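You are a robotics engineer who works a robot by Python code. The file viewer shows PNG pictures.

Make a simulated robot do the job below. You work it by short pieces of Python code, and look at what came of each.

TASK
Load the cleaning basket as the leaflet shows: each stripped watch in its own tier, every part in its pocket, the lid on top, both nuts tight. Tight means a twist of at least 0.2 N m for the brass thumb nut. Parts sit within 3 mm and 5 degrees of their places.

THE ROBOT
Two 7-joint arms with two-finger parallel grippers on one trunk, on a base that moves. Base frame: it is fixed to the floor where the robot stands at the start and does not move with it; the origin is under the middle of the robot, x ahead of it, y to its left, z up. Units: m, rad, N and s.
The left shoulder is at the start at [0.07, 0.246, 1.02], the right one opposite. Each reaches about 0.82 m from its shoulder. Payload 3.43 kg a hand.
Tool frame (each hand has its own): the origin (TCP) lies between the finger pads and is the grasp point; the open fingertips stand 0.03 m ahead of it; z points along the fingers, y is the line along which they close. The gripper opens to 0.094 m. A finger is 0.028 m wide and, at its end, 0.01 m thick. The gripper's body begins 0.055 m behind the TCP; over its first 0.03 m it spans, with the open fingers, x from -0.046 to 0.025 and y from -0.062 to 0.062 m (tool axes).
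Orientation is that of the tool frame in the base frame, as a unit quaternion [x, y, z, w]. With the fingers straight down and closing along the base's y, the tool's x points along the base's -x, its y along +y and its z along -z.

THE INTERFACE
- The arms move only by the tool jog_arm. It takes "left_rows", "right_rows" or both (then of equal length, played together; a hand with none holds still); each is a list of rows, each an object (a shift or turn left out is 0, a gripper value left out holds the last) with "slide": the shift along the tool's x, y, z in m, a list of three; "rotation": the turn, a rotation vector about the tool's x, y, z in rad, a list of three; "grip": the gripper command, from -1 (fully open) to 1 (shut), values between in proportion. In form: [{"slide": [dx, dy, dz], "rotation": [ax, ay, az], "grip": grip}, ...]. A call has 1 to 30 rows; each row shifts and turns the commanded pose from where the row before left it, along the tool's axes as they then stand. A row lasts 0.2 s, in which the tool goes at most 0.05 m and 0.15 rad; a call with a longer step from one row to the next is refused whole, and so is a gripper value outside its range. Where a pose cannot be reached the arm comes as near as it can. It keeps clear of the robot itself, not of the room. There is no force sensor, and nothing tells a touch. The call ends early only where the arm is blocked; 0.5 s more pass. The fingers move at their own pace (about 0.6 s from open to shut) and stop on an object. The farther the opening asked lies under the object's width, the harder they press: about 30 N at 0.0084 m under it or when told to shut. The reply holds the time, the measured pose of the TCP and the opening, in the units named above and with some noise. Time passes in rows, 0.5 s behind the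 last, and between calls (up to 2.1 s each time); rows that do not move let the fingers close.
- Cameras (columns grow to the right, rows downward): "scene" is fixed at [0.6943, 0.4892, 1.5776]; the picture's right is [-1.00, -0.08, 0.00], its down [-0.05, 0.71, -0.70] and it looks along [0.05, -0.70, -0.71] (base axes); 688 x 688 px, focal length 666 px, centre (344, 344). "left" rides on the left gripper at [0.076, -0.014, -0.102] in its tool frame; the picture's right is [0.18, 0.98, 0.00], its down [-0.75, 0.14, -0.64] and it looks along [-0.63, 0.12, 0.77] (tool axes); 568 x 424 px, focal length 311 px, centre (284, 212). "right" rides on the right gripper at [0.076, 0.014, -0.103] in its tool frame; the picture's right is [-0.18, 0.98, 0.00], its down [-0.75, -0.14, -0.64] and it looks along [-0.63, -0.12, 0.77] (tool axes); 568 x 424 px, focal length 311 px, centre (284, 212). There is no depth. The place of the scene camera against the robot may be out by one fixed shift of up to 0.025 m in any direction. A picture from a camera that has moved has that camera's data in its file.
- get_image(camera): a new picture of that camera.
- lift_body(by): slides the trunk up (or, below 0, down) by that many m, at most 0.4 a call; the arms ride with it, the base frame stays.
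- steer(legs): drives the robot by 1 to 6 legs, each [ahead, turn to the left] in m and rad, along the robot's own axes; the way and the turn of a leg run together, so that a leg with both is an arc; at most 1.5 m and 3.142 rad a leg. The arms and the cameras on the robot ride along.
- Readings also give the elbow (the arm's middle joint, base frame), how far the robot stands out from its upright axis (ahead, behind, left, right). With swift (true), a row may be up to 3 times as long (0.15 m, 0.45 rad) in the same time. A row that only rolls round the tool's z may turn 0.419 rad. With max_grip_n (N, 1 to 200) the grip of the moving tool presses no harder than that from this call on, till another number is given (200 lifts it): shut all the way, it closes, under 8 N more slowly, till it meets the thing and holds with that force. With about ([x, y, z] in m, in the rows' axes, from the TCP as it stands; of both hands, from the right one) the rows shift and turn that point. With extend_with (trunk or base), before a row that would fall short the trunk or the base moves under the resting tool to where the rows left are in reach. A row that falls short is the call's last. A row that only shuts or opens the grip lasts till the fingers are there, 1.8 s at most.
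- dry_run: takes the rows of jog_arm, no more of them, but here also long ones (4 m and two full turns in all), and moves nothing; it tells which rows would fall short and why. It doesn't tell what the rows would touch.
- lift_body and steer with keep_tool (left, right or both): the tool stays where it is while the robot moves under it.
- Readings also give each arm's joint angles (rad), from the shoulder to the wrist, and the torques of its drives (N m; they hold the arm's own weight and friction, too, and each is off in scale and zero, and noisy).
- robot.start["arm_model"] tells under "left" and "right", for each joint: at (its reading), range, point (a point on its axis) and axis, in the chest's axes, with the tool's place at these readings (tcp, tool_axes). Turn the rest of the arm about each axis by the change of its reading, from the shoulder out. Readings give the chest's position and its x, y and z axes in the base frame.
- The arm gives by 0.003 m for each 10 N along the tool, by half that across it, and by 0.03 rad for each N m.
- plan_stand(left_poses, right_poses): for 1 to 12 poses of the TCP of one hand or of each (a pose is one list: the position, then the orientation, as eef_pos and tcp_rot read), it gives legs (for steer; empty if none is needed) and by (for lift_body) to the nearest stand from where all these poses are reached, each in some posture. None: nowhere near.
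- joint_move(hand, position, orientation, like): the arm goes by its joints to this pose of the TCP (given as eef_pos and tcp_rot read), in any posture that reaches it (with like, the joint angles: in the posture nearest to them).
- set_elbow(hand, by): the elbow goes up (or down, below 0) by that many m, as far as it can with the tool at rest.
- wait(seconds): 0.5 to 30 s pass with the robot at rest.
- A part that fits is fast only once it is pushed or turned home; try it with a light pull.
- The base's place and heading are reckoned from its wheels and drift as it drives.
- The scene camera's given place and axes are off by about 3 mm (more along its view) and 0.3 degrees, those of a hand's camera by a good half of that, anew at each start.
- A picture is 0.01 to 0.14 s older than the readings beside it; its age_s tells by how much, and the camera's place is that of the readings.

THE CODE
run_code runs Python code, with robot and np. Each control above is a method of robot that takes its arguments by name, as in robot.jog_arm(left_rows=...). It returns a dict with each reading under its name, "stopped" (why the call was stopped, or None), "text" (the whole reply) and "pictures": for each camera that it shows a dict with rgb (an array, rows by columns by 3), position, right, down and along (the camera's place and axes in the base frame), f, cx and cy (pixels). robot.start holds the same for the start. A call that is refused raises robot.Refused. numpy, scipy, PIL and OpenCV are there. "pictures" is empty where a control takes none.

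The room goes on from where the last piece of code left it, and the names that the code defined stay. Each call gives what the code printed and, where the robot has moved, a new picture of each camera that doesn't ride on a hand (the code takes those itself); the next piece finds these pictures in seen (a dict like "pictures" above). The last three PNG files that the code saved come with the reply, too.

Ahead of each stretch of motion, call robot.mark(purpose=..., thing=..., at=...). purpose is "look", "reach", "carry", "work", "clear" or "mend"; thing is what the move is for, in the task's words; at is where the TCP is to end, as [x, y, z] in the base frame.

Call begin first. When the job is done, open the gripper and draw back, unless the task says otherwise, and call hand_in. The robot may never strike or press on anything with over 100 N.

Request:
begin()

```text
The code runs in /workdir/runs/start0.
time: 0.0
left_eef_pos: [0.5659, 0.2231, 1.0531]
left_tcp_rot: [-0.001, 1.0, 0.001, 0.0]
left_width: 0.0942
left_joint angles: [2.651, 0.04, 0.119, 1.229, 0.433, -1.716, 0.625]
left_joint torques: [15.56, -0.33, 1.04, -7.51, 0.02, -0.01, 0.01]
left_elbow: [0.2326, 0.2527, 1.2615]
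right_eef_pos: [0.4, -0.1444, 1.0888]
right_tcp_rot: [0.0, 1.0, 0.0, 0.001]
right_width: 0.0938
right_joint angles: [2.674, 0.668, 1.059, 1.824, 1.738, 2.023, -2.854]
right_joint torques: [15.56, -1.22, 3.92, -5.04, 0.09, 0.0, 0.07]
right_elbow: [0.1924, -0.4059, 1.2315]
trunk travel left (down, up): [-0.6, 0.24]
robot x, y, heading: [0.0027, 0.0038, -0.006]
stands out: [0.625, 0.272, 0.309, 0.482]
chest position: [-0.0005, -0.0001, 1.0214]
chest axes: [[1.0, 0.0, -0.0001], [0.0, 1.0, 0.0], [0.0001, 0.0, 1.0]]
at 0 s; pictures: scene
```

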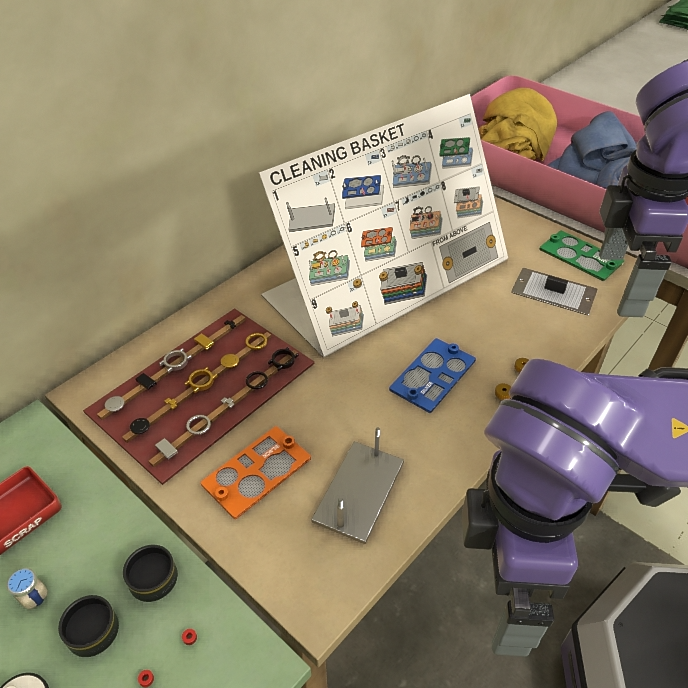

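```python
import numpy as np, cv2, json
from PIL import Image
print(robot.start.keys())
print(robot.start['arm_model'])
P={}
for c in ['scene','left','right']:
    r=robot.get_image(camera=c)
    p=r['pictures'][c]; P[c]=p
    print({k:v for k,v in p.items() if k!='rgb'})
    Image.fromarray(p['rgb']).save(f'{c}.png')
im=Image.fromarray(P['scene']['rgb']).crop((250,80,520,365)).resize((1350,1425),Image.LANCZOS); im.save('leaf.png')
print(r['text'])
```

```text
dict_keys(['stopped', 'text', 'time', 'left_eef_pos', 'left_tcp_rot', 'left_width', 'left_joint angles', 'left_joint torques', 'left_elbow', 'right_eef_pos', 'right_tcp_rot', 'right_width', 'right_joint angles', 'right_joint torques', 'right_elbow', 'trunk travel left (down, up)', 'robot x, y, heading', 'stands out', 'chest position', 'chest axes', 'pictures', 'arm_model'])
{'left': {'at': [2.6515, 0.03927, 0.11903, 1.22941, 0.43354, -1.71618, 0.62448], 'range': [[-1.15192, 2.96706], [-0.40143, 2.56563], [-2.56563, 2.56563], [0.03491, 2.51327], [-2.86234, 2.86234], [-2.86234, 2.86234], [-3.00197, 3.00197]], 'point': [[0.0699, 0.1771, 0.0001], [0.0699, 0.2463, 0.0001], [0.1107, 0.2497, 0.0767], [0.2321, 0.2542, 0.2416], [0.3419, 0.2459, 0.2558], [0.5659, 0.2235, 0.2237], [0.566, 0.2235, 0.1687]], 'axis': [[0.0, -1.0, 0.0], [-0.8824, 0.0, 0.4706], [-0.4702, -0.0393, -0.8817], [0.0864, 0.9922, -0.0903], [-0.9851, 0.0986, 0.1411], [-0.5064, -0.7025, 0.5001], [-0.0003, 0.0002, 1.0]], 'slides': [False, False, False, False, False, False, False], 'tcp': [0.566, 0.2234, 0.0337], 'tool_axes': [[-1.0, 0.0, -0.0003], [0.0, 1.0, -0.0002], [0.0003, -0.0002, -1.0]]}, 'right': {'at': [2.67437, 0.66794, 1.05941, 1.82317, 1.738, 2.02371, -2.85292], 'range': [[-1.15192, 2.96706], [-0.40143, 2.56563], [-2.56563, 2.56563], [0.03491, 2.51327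], [-2.86234, 2.86234], [-2.86234, 2.86234], [-3.00197, 3.00197]], 'point': [[0.0699, -0.177, 0.0001], [0.0699, -0.2463, 0.0001], [0.1006, -0.3001, 0.061], [0.1924, -0.4053, 0.2108], [0.2686, -0.3305, 0.2413], [0.3984, -0.1445, 0.2592], [0.3984, -0.1445, 0.2042]], 'axis': [[0.0, -1.0, 0.0], [0.8929, 0.0, -0.4503], [0.3536, -0.6194, 0.701], [-0.6422, 0.3842, 0.6633], [0.5703, 0.8177, 0.0785], [-0.2447, 0.8304, -0.5005], [0.0011, -0.0001, -1.0]], 'slides': [False, False, False, False, False, False, False], 'tcp': [0.3986, -0.1445, 0.0692], 'tool_axes': [[-1.0, 0.0015, -0.0011], [0.0015, 1.0, -0.0001], [0.0011, -0.0001, -1.0]]}}
{'position': array([0.6943, 0.4892, 1.5776]), 'right': array([-0.9971, -0.0757,  0.    ]), 'down': array([-0.0539,  0.7103, -0.7018]), 'along': array([ 0.0531, -0.6998, -0.7124]), 'f': 666.3, 'cx': 344.0, 'cy': 344.0, 'age_s': 0.019}
{'position': array([0.4906, 0.2092, 1.1567]), 'right': array([-1.838e-01,  9.830e-01,  3.000e-04]), 'down': array([0.7534, 0.1407, 0.6424]), 'along': array([ 0.6315,  0.1183, -0.7664]), 'f': 310.6, 'cx': 284.0, 'cy': 212.0, 'age_s': 0.046}
{'position': array([ 0.3225, -0.1313,  1.1917]), 'right': array([0.1836, 0.983 , 0.0013]), 'down': array([ 0.7537, -0.1416,  0.6418]), 'along': array([ 0.6311, -0.1169, -0.7668]), 'f': 310.6, 'cx': 284.0, 'cy': 212.0, 'age_s': 0.043}
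taken
at 0 s; pictures: left.png, right.png, leaf.png
```

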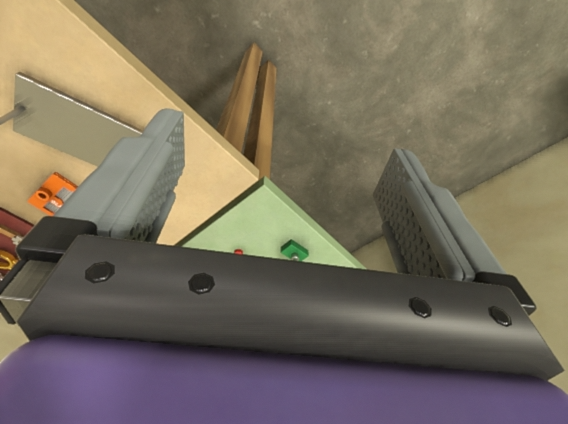

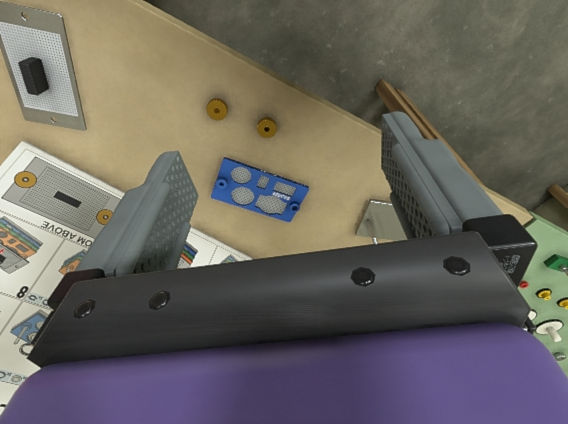

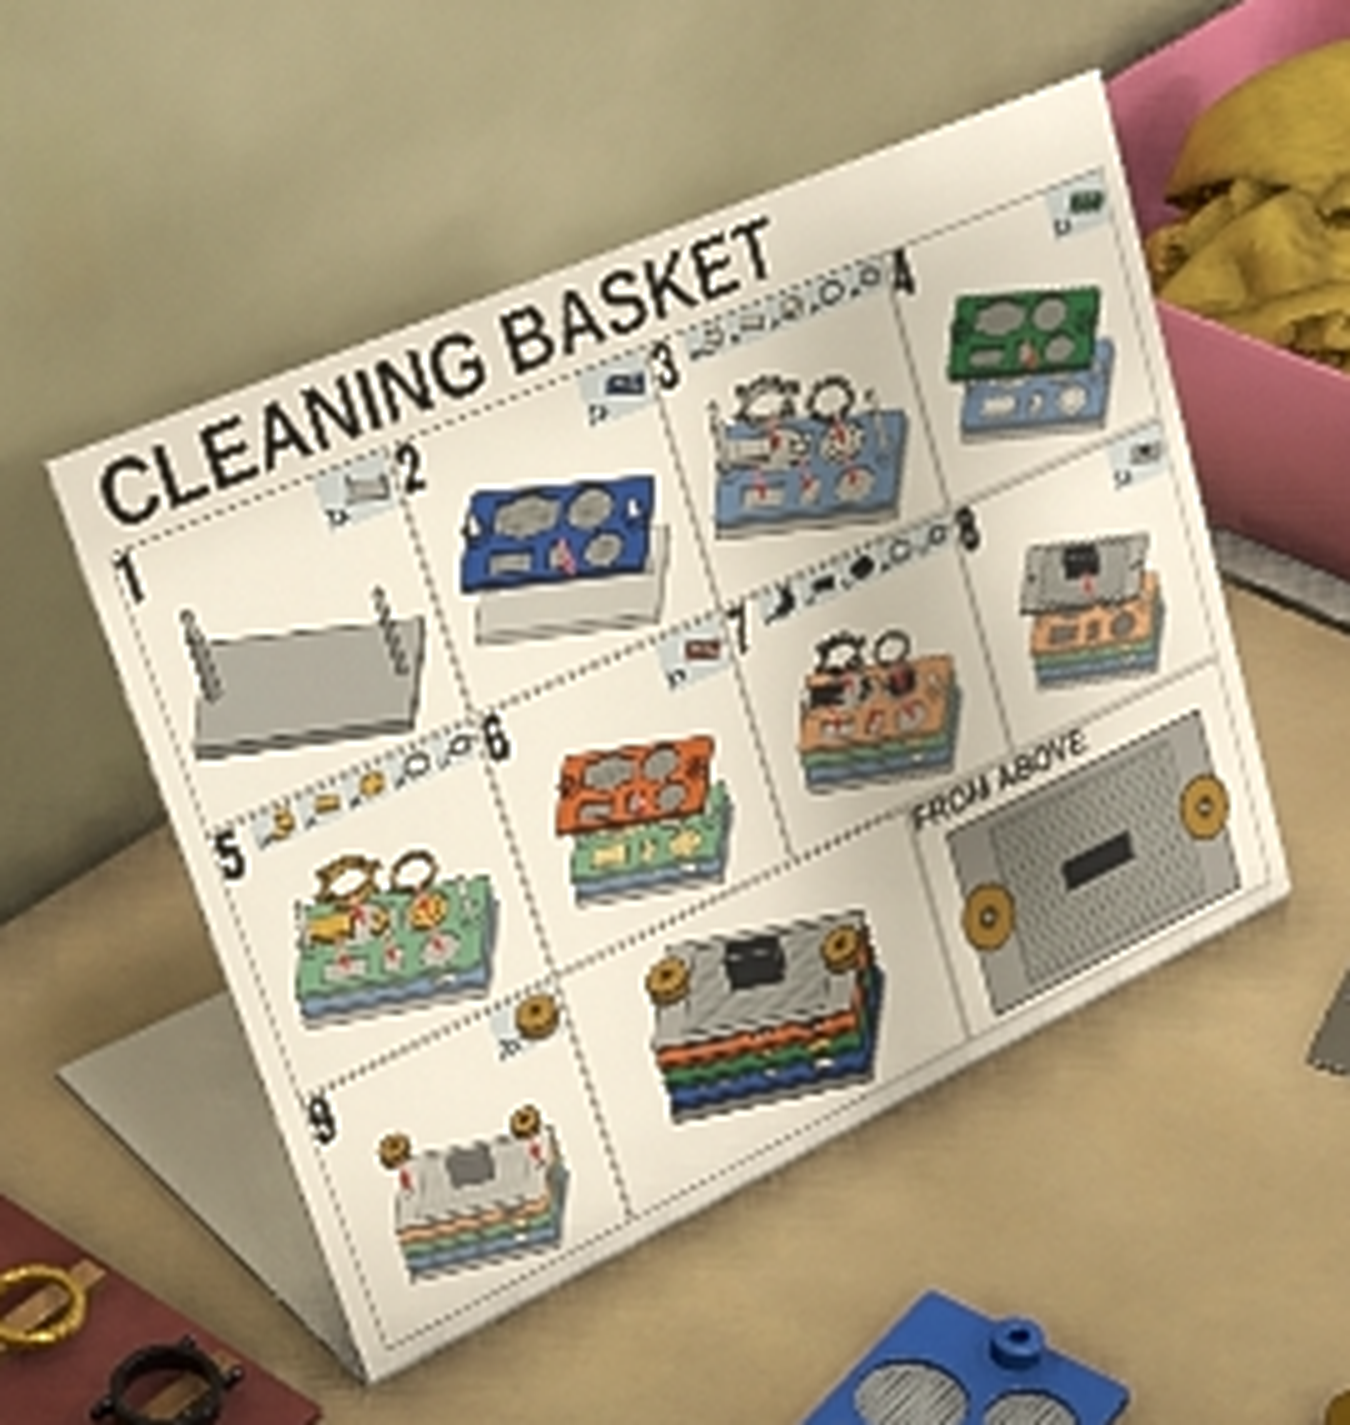

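```python
def grab(c,n=1):
    acc=None
    for i in range(n):
        r=robot.get_image(camera=c); p=r['pictures'][c]
        acc=p['rgb'].astype(float) if acc is None else acc+p['rgb']
    p=dict(p); p['rgb']=np.clip(acc/n+.5,0,255).astype(np.uint8); p['t']=r['time']
    return p
def crop(p,box,s,name):
    a=p['rgb'] if isinstance(p,dict) else p
    im=Image.fromarray(a).crop(box); im=im.resize((int(im.width*s),int(im.height*s)),Image.LANCZOS); im.save(name); return im
S0=grab('scene',6); R0=grab('right',4); L0=grab('left',4)
print(S0['t'])
crop(S0,(70,295,330,495),6,'a.png'); crop(S0,(190,320,540,560),4.5,'b.png'); crop(R0,(0,0,420,260),3.5,'c.png')
```

```text
Traceback (most recent call last):
  File "code2", line 12, in <module>
    S0=grab('scene',6); R0=grab('right',4); L0=grab('left',4)
  File "code2", line 7, in grab
    p=dict(p); p['rgb']=np.clip(acc/n+.5,0,255).astype(np.uint8); p['t']=r['time']
                                                                         ~^^^^^^^^
KeyError: 'time'
at 0 s; pictures: none, as the robot has not moved
```

```python
def grab(c,n=1):
    acc=None
    for i in range(n):
        r=robot.get_image(camera=c); p=r['pictures'][c]
        acc=p['rgb'].astype(float) if acc is None else acc+p['rgb']
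    p=dict(p); p['rgb']=np.clip(acc/n+.5,0,255).astype(np.uint8)
    return p
S0=grab('scene',6); R0=grab('right',4); L0=grab('left',4)
print(r.keys())
crop(S0,(70,295,330,495),6,'a.png'); crop(S0,(190,320,540,560),4.5,'b.png'); crop(R0,(0,0,420,260),3.5,'c.png')
```

```text
dict_keys(['stopped', 'text', 'taken', 'pictures'])
at 0 s; pictures: a.png, b.png, c.png
```

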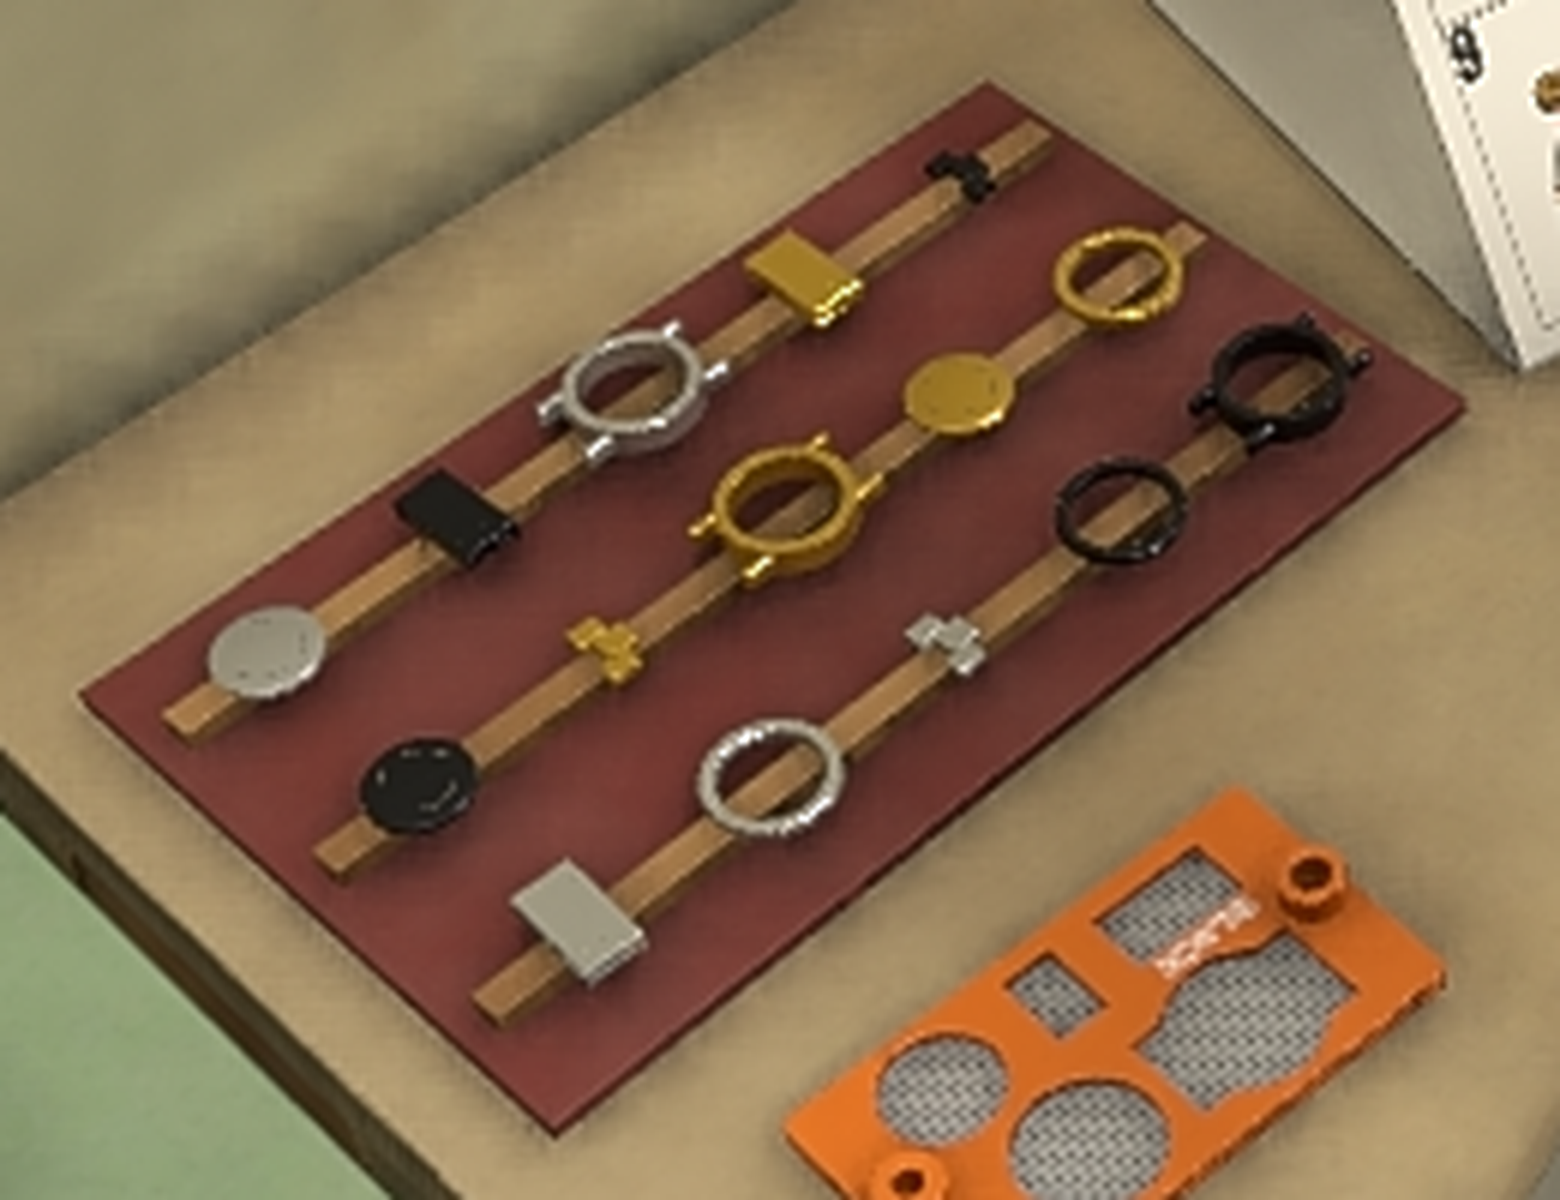

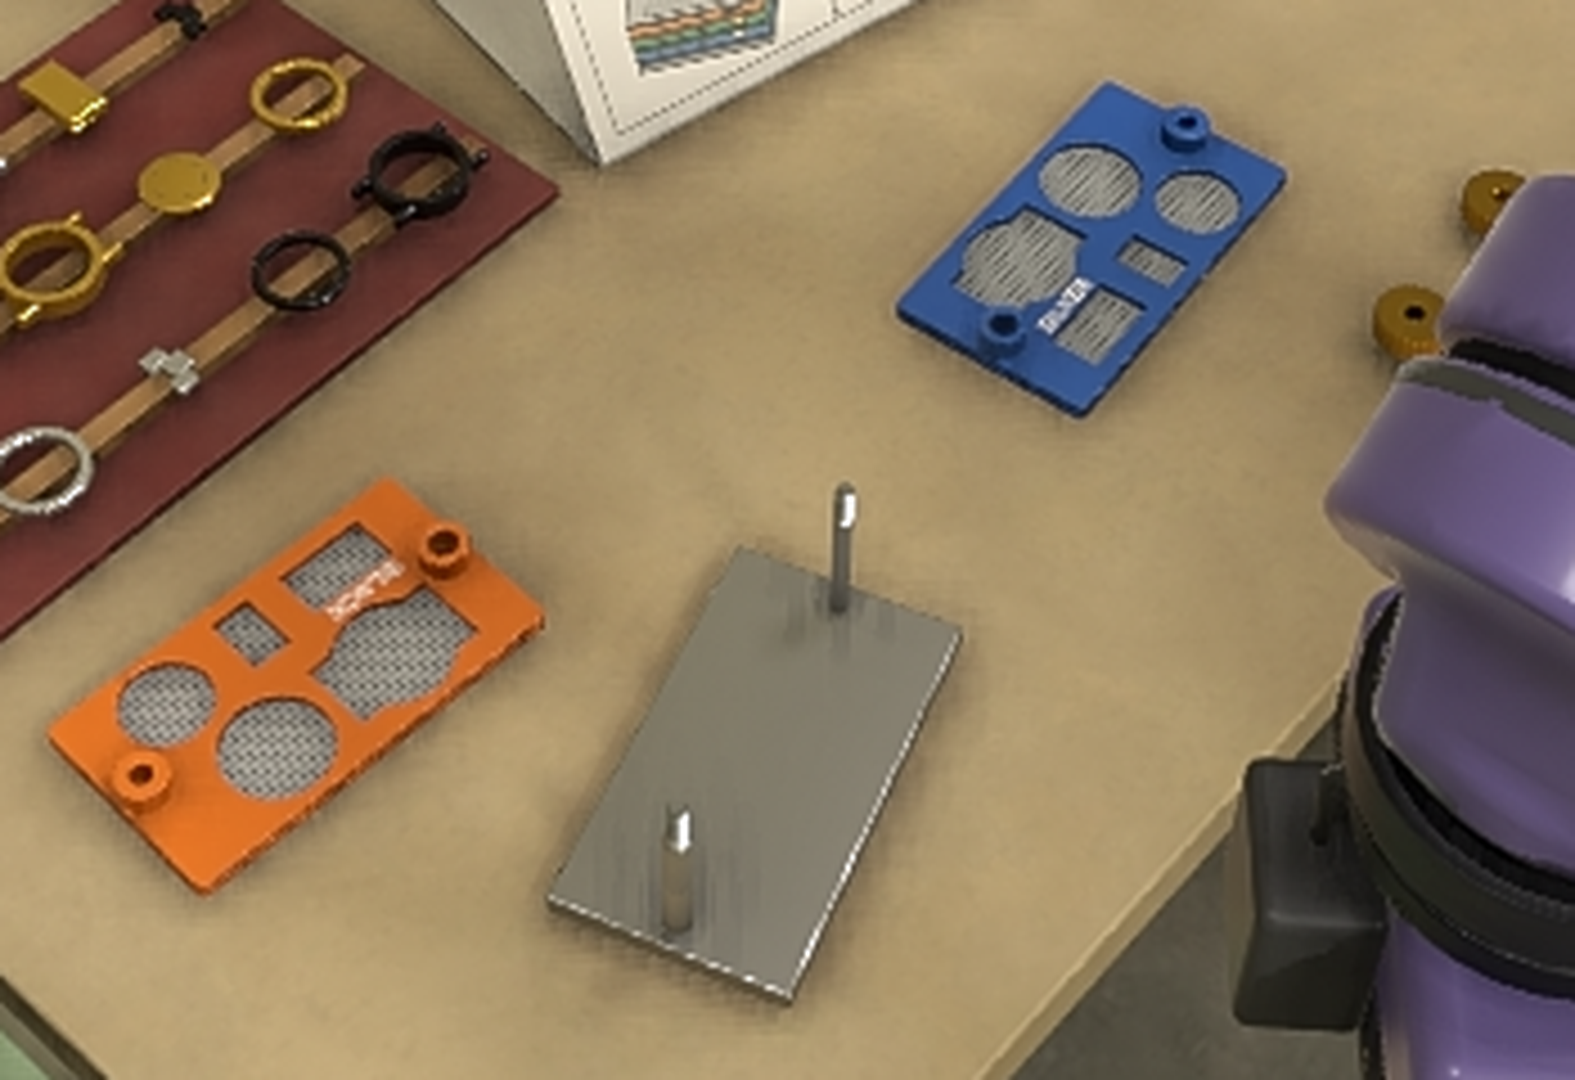

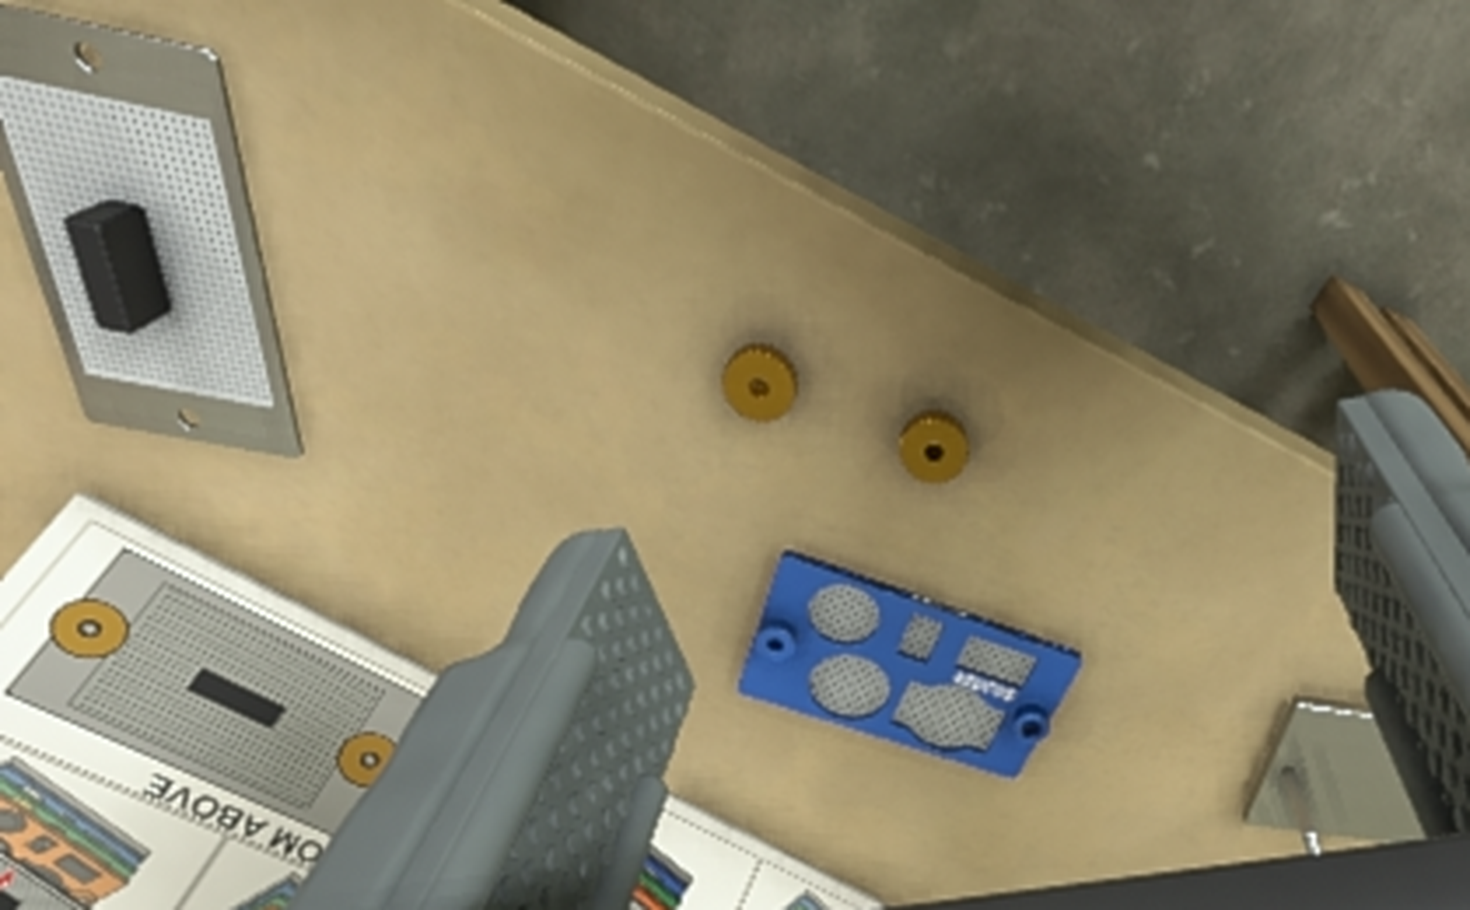

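```python
from scipy.spatial.transform import Rotation as Rot
from scipy.optimize import least_squares
np.set_printoptions(precision=4,suppress=True,linewidth=160)
def ray(p,u,v):
    d=p['along']+(u-p['cx'])/p['f']*p['right']+(v-p['cy'])/p['f']*p['down']
    return np.array(p['position']),d/np.linalg.norm(d)
def proj(p,X):
    d=np.asarray(X,float)-p['position']
    z=d@p['along']
    return np.stack([p['cx']+p['f']*(d@p['right'])/z,p['cy']+p['f']*(d@p['down'])/z],-1)
def onz(p,u,v,z):
    o,d=ray(p,u,v); return o+d*(z-o[2])/d[2]
def tri(obs):
    A=np.zeros((3,3));b=np.zeros(3)
    for p,u,v in obs:
        o,d=ray(p,u,v); M=np.eye(3)-np.outer(d,d); A+=M;b+=M@o
    X=np.linalg.solve(A,b)
    return X,[np.round(proj(p,X)-[u,v],1) for p,u,v in obs]
def sb(x,y): return (S0,190+x/4.5,320+y/4.5)
def rc(x,y): return (R0,x/3.5,y/3.5)
for n,o in dict(nut=[sb(1414,313),rc(934,452)],b1=[sb(1187,123),rc(775,645)],b2=[sb(1003,325),rc(1030,725)],c1=[sb(1287,172),rc(785,553)],c2=[sb(1108,82),rc(738,692)],c3=[sb(895,310),rc(1016,778)],c4=[sb(1083,408),rc(1082,657)],base=[sb(962,630),rc(1295,698)],base2=[sb(742,547),rc(1247,822)],leaf=[(S0,250+1288/5,80+888/5),rc(78,494)]).items():
    print(n,*tri(o))
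# rectify leaflet
src=np.float32([[250+47/5,80+460/5],[250+1100/5,80+70/5],[250+1288/5,80+888/5],[250+368/5,80+1383/5]])-.5
H=cv2.getPerspectiveTransform(src,np.float32([[0,0],[1600,0],[1600,1130],[0,1130]]))
Image.fromarray(cv2.warpPerspective(S0['rgb'],H,(1600,1130),flags=cv2.INTER_LANCZOS4)).save('a.png')
crop(L0,(0,30,200,290),5,'b.png')
crop(S0,(500,200,688,340),8,'c.png')
```

```text
nut [ 0.4988 -0.1887  0.804 ] [array([1.4, 1.7]), array([-1.2,  2.2])]
b1 [ 0.5728 -0.2756  0.8026] [array([0.6, 1.1]), array([-0.7,  1.1])]
b2 [ 0.6382 -0.1743  0.8027] [array([0.9, 1.5]), array([-0.9,  1.4])]
c1 [ 0.5359 -0.2614  0.7935] [array([1.1, 1.7]), array([-1.2,  1.9])]
c2 [ 0.6    -0.3034  0.7942] [array([0.4, 0.9]), array([-0.6,  0.9])]
c3 [ 0.6753 -0.1865  0.7946] [array([0.4, 0.8]), array([-0.4,  0.7])]
c4 [ 0.6105 -0.1461  0.795 ] [array([1.2, 1.8]), array([-1.1,  1.7])]
base [ 0.6496 -0.0529  0.7975] [array([1.4, 1.8]), array([-1.1,  1.6])]
base2 [ 0.7206 -0.0774  0.8012] [array([0.8, 1.2]), array([-0.6,  1. ])]
leaf [ 0.4588 -0.5394  0.7862] [array([0.3, 1.2]), array([-1.3,  1.2])]
at 0 s; pictures: a.png, b.png, c.png
```

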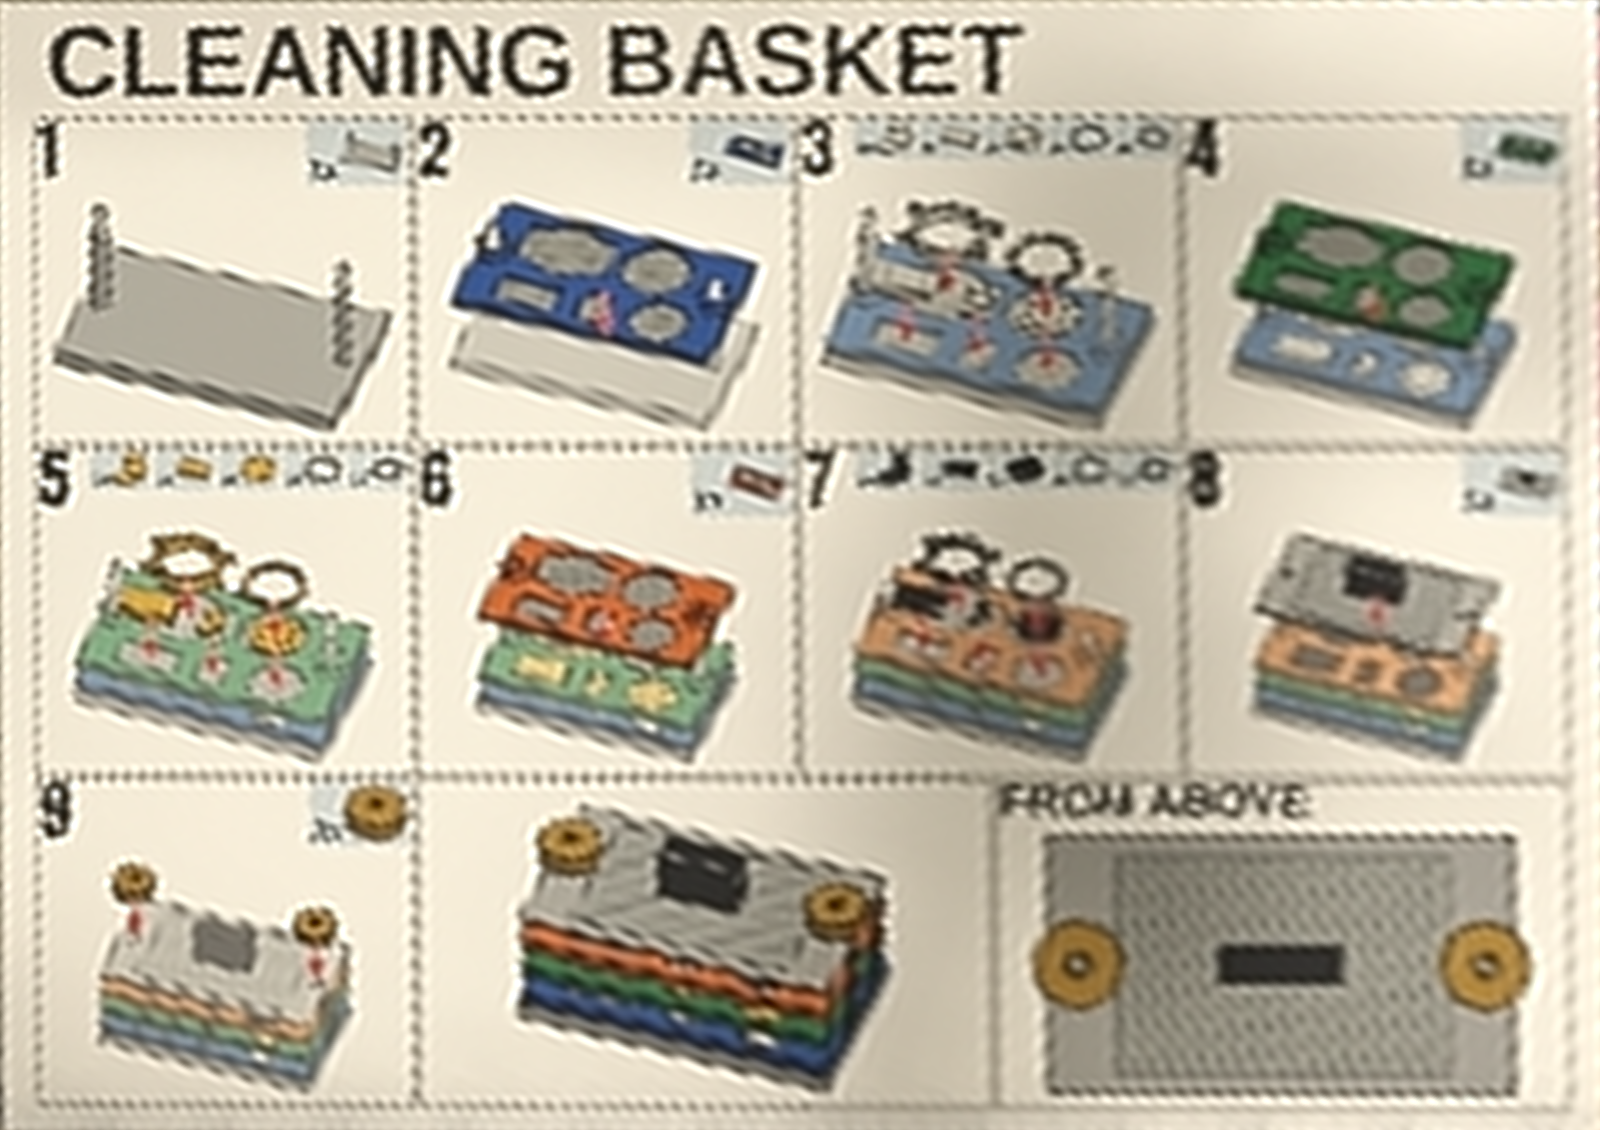

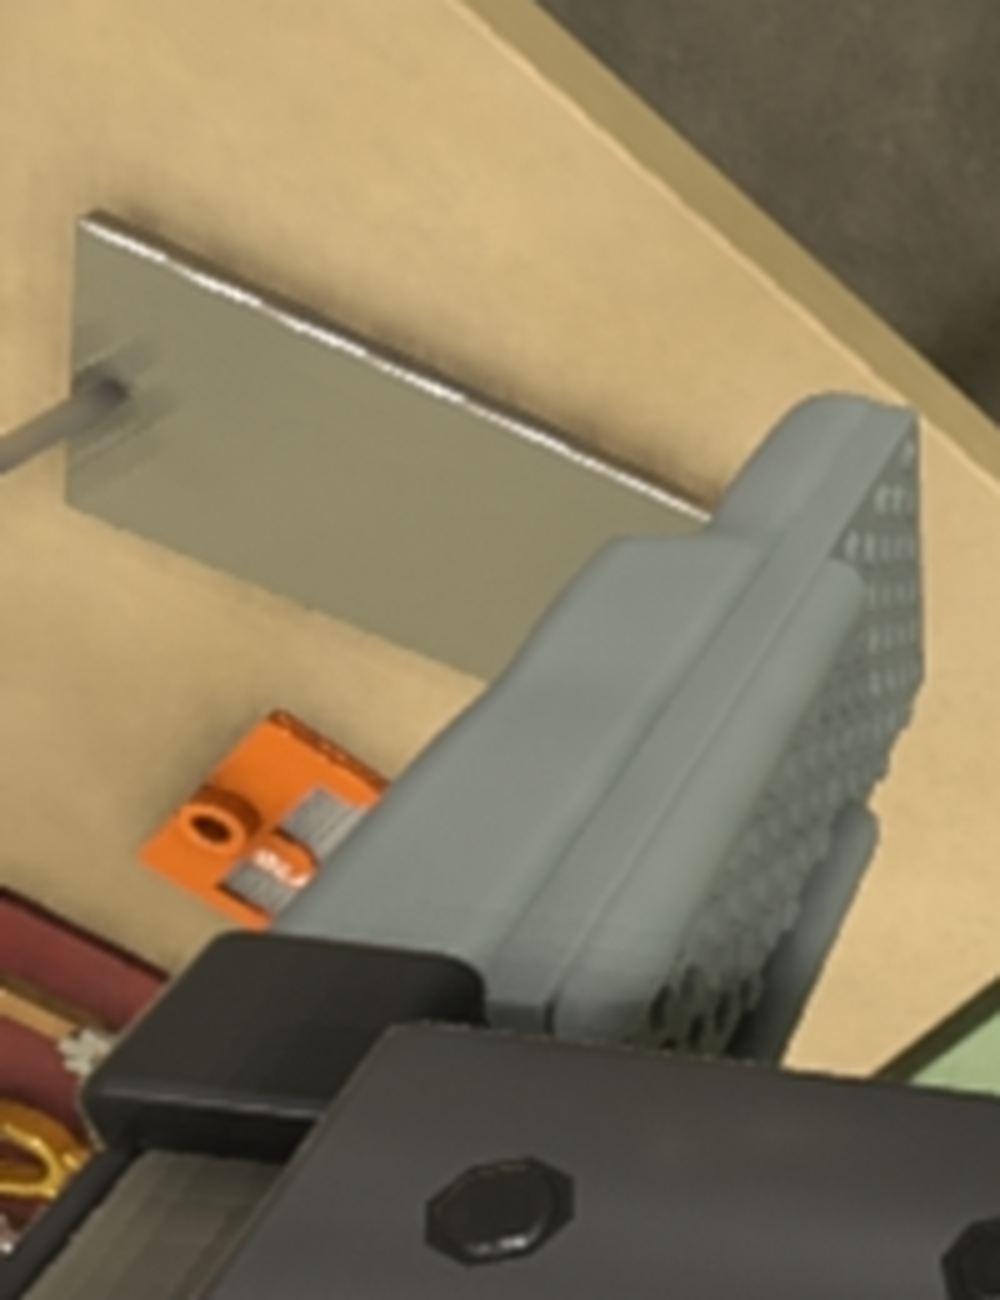

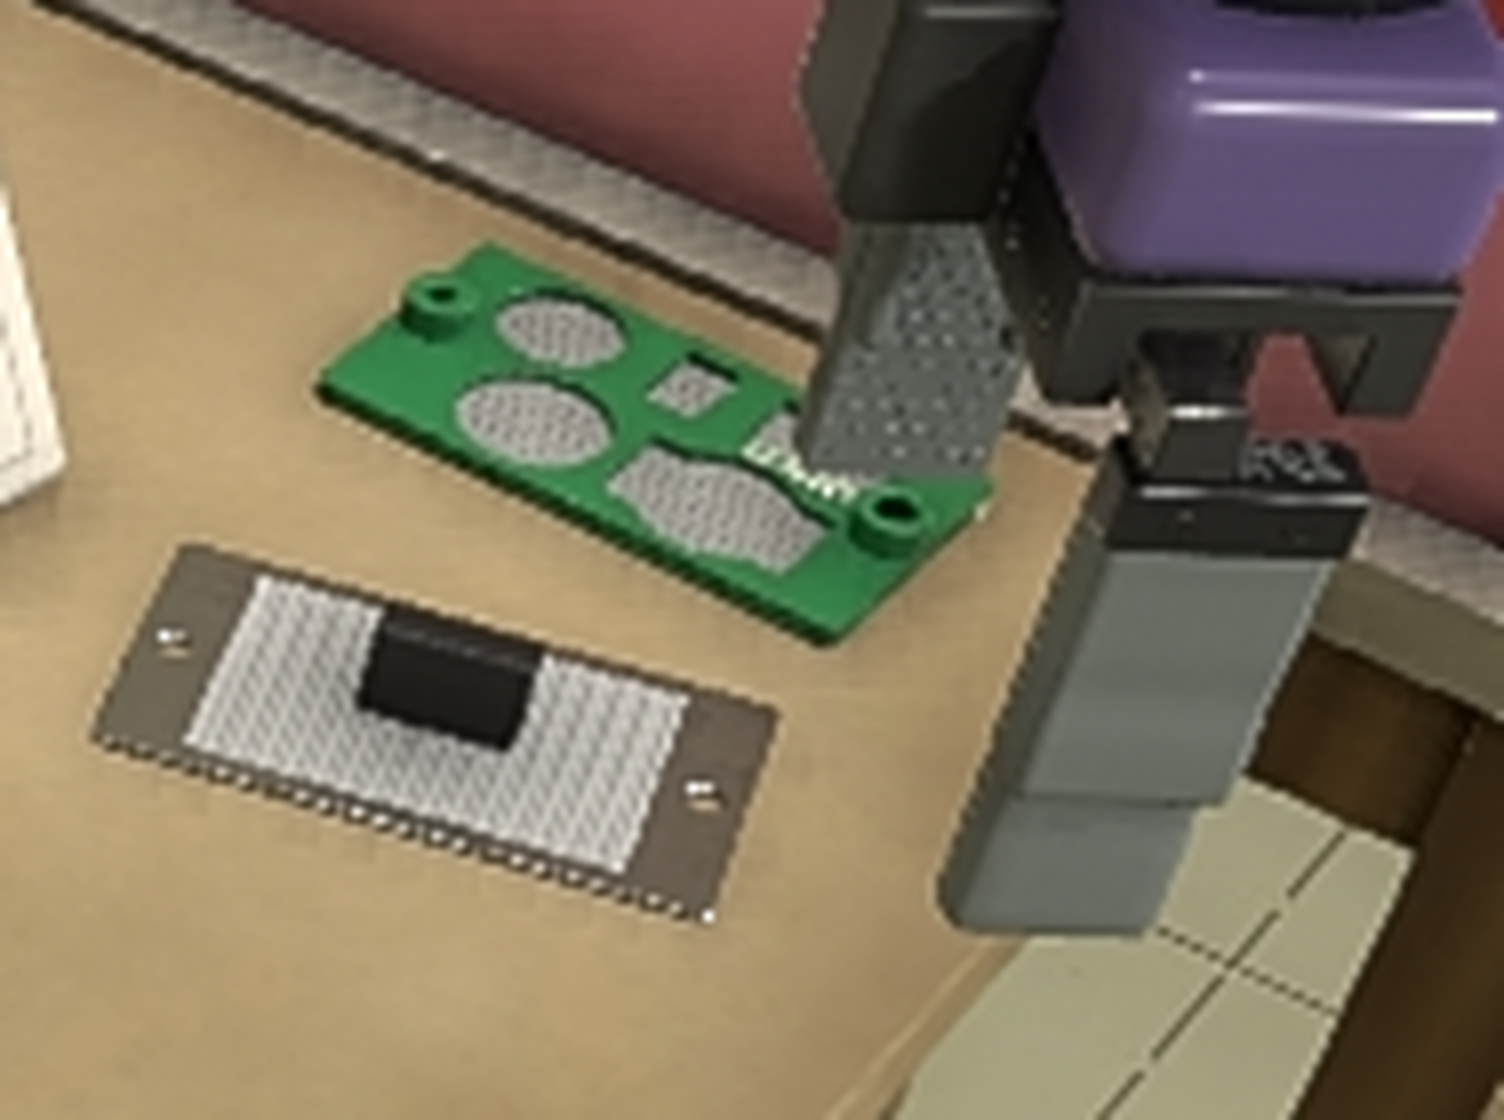

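```python
def sa(x,y): return (S0,70+x/6,295+y/6)
def sc(x,y): return (S0,500+x/8,200+y/8)
def lb(x,y): return (L0,x/5,30+y/5)
print('base c', *tri([lb(84,220),rc(1295,698)]), *tri([lb(84,220),sb(962,630)]))
print('base c2', *tri([lb(66,498),rc(1247,822)]), *tri([lb(66,498),sb(742,547)]))
print('or boss', *tri([lb(211,828),sb(443,545)]))
print('tab corner', *tri([(L0,266,178),(S0,311,671)]))
def topview(p,z,x0,x1,y0,y1,res):
    # image: up=+x, left=+y
    xs=np.arange(x1,x0,-res); ys=np.arange(y1,y0,-res)
    X,Y=np.meshgrid(xs,ys,indexing='ij')
    uv=proj(p,np.stack([X,Y,np.full_like(X,z)],-1)).astype(np.float32)-.5
    return cv2.remap(p['rgb'],uv[...,0],uv[...,1],cv2.INTER_CUBIC)
a=topview(S0,0.795,-0.1,1.3,-1.0,0.4,0.001).copy()
for x in np.arange(-0.1,1.3,.1):
    cv2.line(a,(0,int((1.3-x)*1000)),(1400,int((1.3-x)*1000)),(255,255,255),1); cv2.putText(a,f'{x:.1f}',(0,int((1.3-x)*1000)),0,.6,(255,255,0),2)
for y in np.arange(-1,.4,.1):
    cv2.line(a,(int((.4-y)*1000),0),(int((.4-y)*1000),1400),(255,255,255),1); cv2.putText(a,f'{y:.1f}',(int((.4-y)*1000),20),0,.6,(255,255,0),2)
Image.fromarray(a).save('a.png')
crop(S0,(480,430,688,688),4,'b.png')
```

```text
base c [ 0.641  -0.0532  0.806 ] [array([ 0.5, -1. ]), array([-0.2,  0.8])] [ 0.6506 -0.0666  0.7857] [array([2.5, 0.2]), array([ 0.2, -1.5])]
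base c2 [ 0.7092 -0.0775  0.8104] [array([ 0., -0.]), array([-0. ,  0.1])] [ 0.722  -0.0915  0.7894] [array([2.9, 0. ]), array([ 0.4, -1.9])]
or boss [ 0.8169 -0.0783  0.7997] [array([ 3. , -0.3]), array([ 0.4, -2.3])]
tab corner [0.7504 0.2275 0.7721] [array([-2.1,  1.1]), array([1.4, 3. ])]
at 0 s; pictures: a.png, b.png
```

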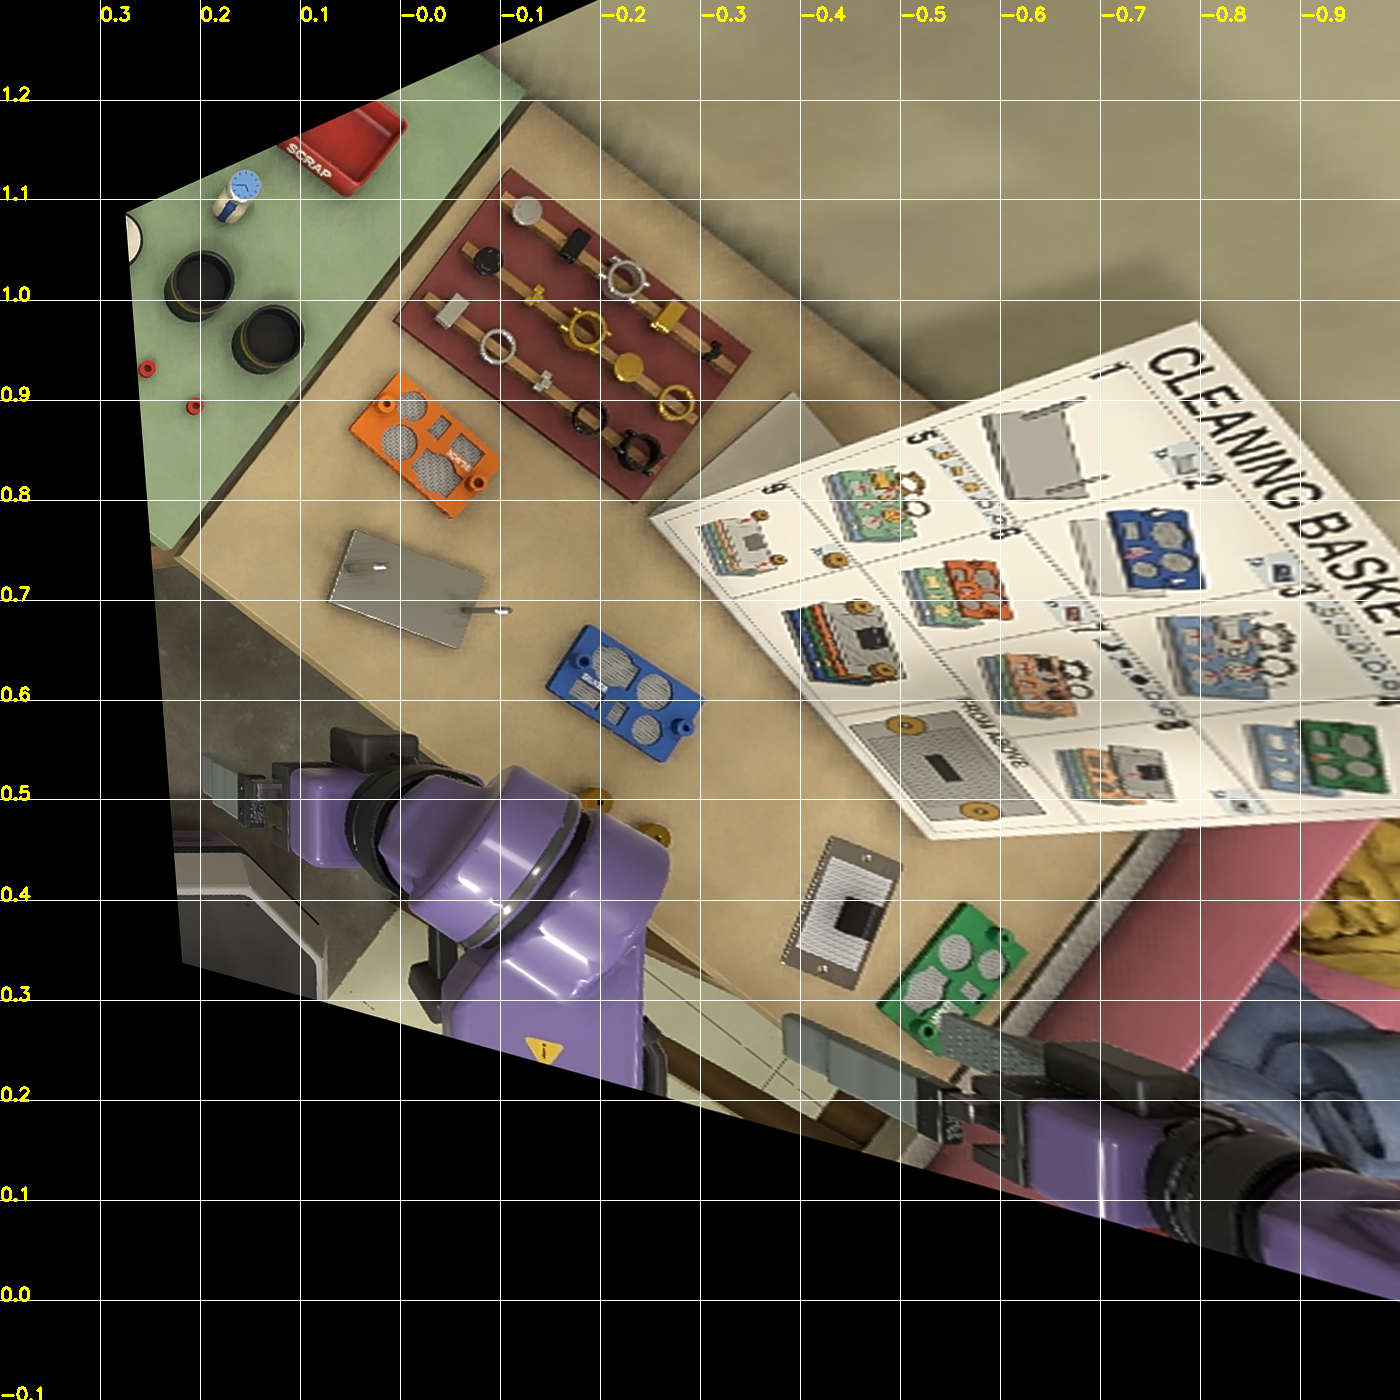

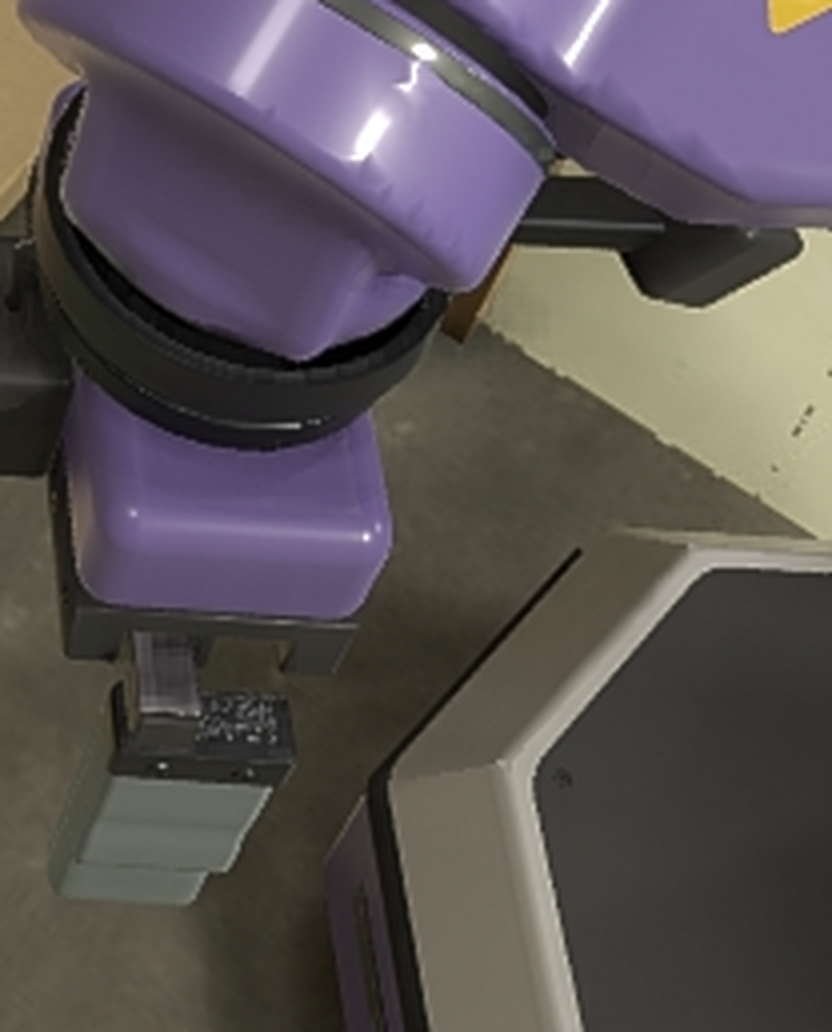

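```python
AM=robot.start['arm_model']
def fk(h,q,full=False):
    m=AM[h]; R=np.eye(3); t=np.zeros(3); pts=[]; axs=[]
    for i in range(7):
        a=np.array(m['axis'][i]); a=a/np.linalg.norm(a); p=np.array(m['point'][i])
        pts.append(R@p+t); axs.append(R@a)
        K=np.array([[0,-a[2],a[1]],[a[2],0,-a[0]],[-a[1],a[0],0]]); th=q[i]-m['at'][i]
        Ri=np.eye(3)+np.sin(th)*K+(1-np.cos(th))*K@K
        t=R@(p-Ri@p)+t; R=R@Ri
    X=R@np.array(m['tcp'])+t; RR=R@np.array(m['tool_axes']).T
    return (X,RR,np.array(pts),np.array(axs)) if full else (X,RR)
for h in ['left','right']:
    X,RR,pts,axs=fk(h,AM[h]['at'],True)
    print(h,np.linalg.norm(pts[3]-pts[1]),np.linalg.norm(pts[5]-pts[3]),np.linalg.norm(X-pts[5]),[round(np.degrees(np.arccos(axs[i]@axs[i+1])),1) for i in range(6)])
    for q4 in [0.035,0.3,0.6,1,2,2.5]:
        q=np.array(AM[h]['at']); q[3]=q4; X,RR,pts,axs=fk(h,q,True); print('  ',q4,np.linalg.norm(pts[5]-pts[1]))
for uv in [(577,623),(626,567),(562,648),(607,621),(653,567)]:
    print(uv,[onz(S0,*uv,z)[:2] for z in (0.1,0.2,0.3,0.4)])
for i in range(5):
    p=robot.get_image(camera='left')['pictures']['left']; print(p['position'],p['along'],p['right'])
for uv in [(319,662),(313,668),(480,470),(600,343),(48,397),(235,288)]:
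    print(uv,onz(S0,*uv,0.79))
print(robot.get_image(camera='left'))
```

```text
left 0.29102147687069424 0.3356863714838599 0.19000005263157166 [np.float64(90.0), np.float64(90.0), np.float64(90.0), np.float64(90.0), np.float64(60.0), np.float64(60.0)]
   0.035 0.6248151053509757
   0.3 0.6257799361721983
   0.6 0.613708005749844
   1 0.5763848017340564
   2 0.3889122752617253
   2.5 0.25666149339121913
right 0.29100127147488547 0.3358499665029014 0.19000010526312874 [np.float64(90.0), np.float64(90.0), np.float64(90.0), np.float64(90.0), np.float64(60.0), np.float64(60.0)]
   0.035 0.6249650106824052
   0.3 0.6259183288362163
   0.6 0.6138309967656791
   1 0.5764840074316031
   2 0.38894443837734327
   2.5 0.2566657739210224
(577, 623) [array([ 0.2271, -0.1405]), array([ 0.2587, -0.0979]), array([ 0.2904, -0.0553]), array([ 0.322 , -0.0127])]
(626, 567) [array([ 0.0907, -0.2815]), array([ 0.1316, -0.2294]), array([ 0.1724, -0.1772]), array([ 0.2133, -0.125 ])]
(562, 648) [array([ 0.2683, -0.0839]), array([ 0.2971, -0.0451]), array([ 0.3259, -0.0063]), array([0.3548, 0.0325])]
(607, 621) [array([ 0.1603, -0.15  ]), array([ 0.1965, -0.1067]), array([ 0.2326, -0.0635]), array([ 0.2687, -0.0202])]
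(653, 567) [array([ 0.0277, -0.2863]), array([ 0.0728, -0.2338]), array([ 0.1179, -0.1813]), array([ 0.163 , -0.1289])]
[0.4906 0.2092 1.1567] [ 0.6315  0.1183 -0.7664] [-0.1838  0.983   0.0003]
[0.4906 0.2092 1.1567] [ 0.6315  0.1183 -0.7664] [-0.1838  0.983   0.0003]
[0.4906 0.2092 1.1567] [ 0.6315  0.1183 -0.7664] [-0.1838  0.983   0.0003]
[0.4906 0.2092 1.1567] [ 0.6315  0.1183 -0.7664] [-0.1838  0.983   0.0003]
[0.4906 0.2092 1.1567] [ 0.6315  0.1183 -0.7664] [-0.1838  0.983   0.0003]
(319, 662) [0.743 0.22  0.79 ]
(313, 668) [0.7491 0.2269 0.79  ]
(480, 470) [ 0.5446 -0.0522  0.79  ]
(600, 343) [ 0.329 -0.319  0.79 ]
(48, 397) [ 1.1985 -0.1358  0.79  ]
(235, 288) [ 0.9604 -0.4113  0.79  ]
{'stopped': None, 'text': 'taken', 'taken': '', 'pictures': {'left': {'position': array([0.4906, 0.2092, 1.1567]), 'right': array([-0.1838,  0.983 ,  0.0003]), 'down': array([0.7534, 0.1407, 0.6424]), 'along': array([ 0.6315,  0.1183, -0.7664]), 'f': 310.6, 'cx': 284.0, 'cy': 212.0, 'age_s': 0.046, 'rgb': array([[[194, 167, 119],
        [195, 168, 119],
        [195, 169, 119],
        ...,
        [133, 126,  99],
        [132, 126, 100],
        [132, 126, 100]],

       [[197, 170, 120],
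        [197, 171, 121],
        [196, 170, 120],
        ...,
        [133, 127, 100],
        [131, 125,  99],
        [132, 126, 100]],

       [[196, 168, 119],
        [197, 170, 120],
        [197, 170, 121],
        ...,
        [132, 127, 100],
        [129, 123,  97],
        [128, 123,  97]],

       ...,

       [[ 87,  71, 103],
        [ 86,  71, 103],
        [ 86,  71, 103],
        ...,
        [ 91,  79, 114],
        [ 91,  78, 114],
        [ 93,  79, 114]],

       [[ 87,  73, 105],
        [ 85,  71, 102],
        [ 86,  72, 104],
        ...,
        [ 93,  79, 114],
        [ 91,  77, 113],
        [ 92,  77, 113]],

       [[ 86,  73, 103],
        [ 86,  72, 103],
        [ 86,  72, 103],
        ...,
        [ 92,  78, 112],
        [ 93,  78, 114],
        [ 91,  77, 113]]], shape=(424, 568, 3), dtype=uint8)}}}
at 0 s; pictures: none, as the robot has not moved
```

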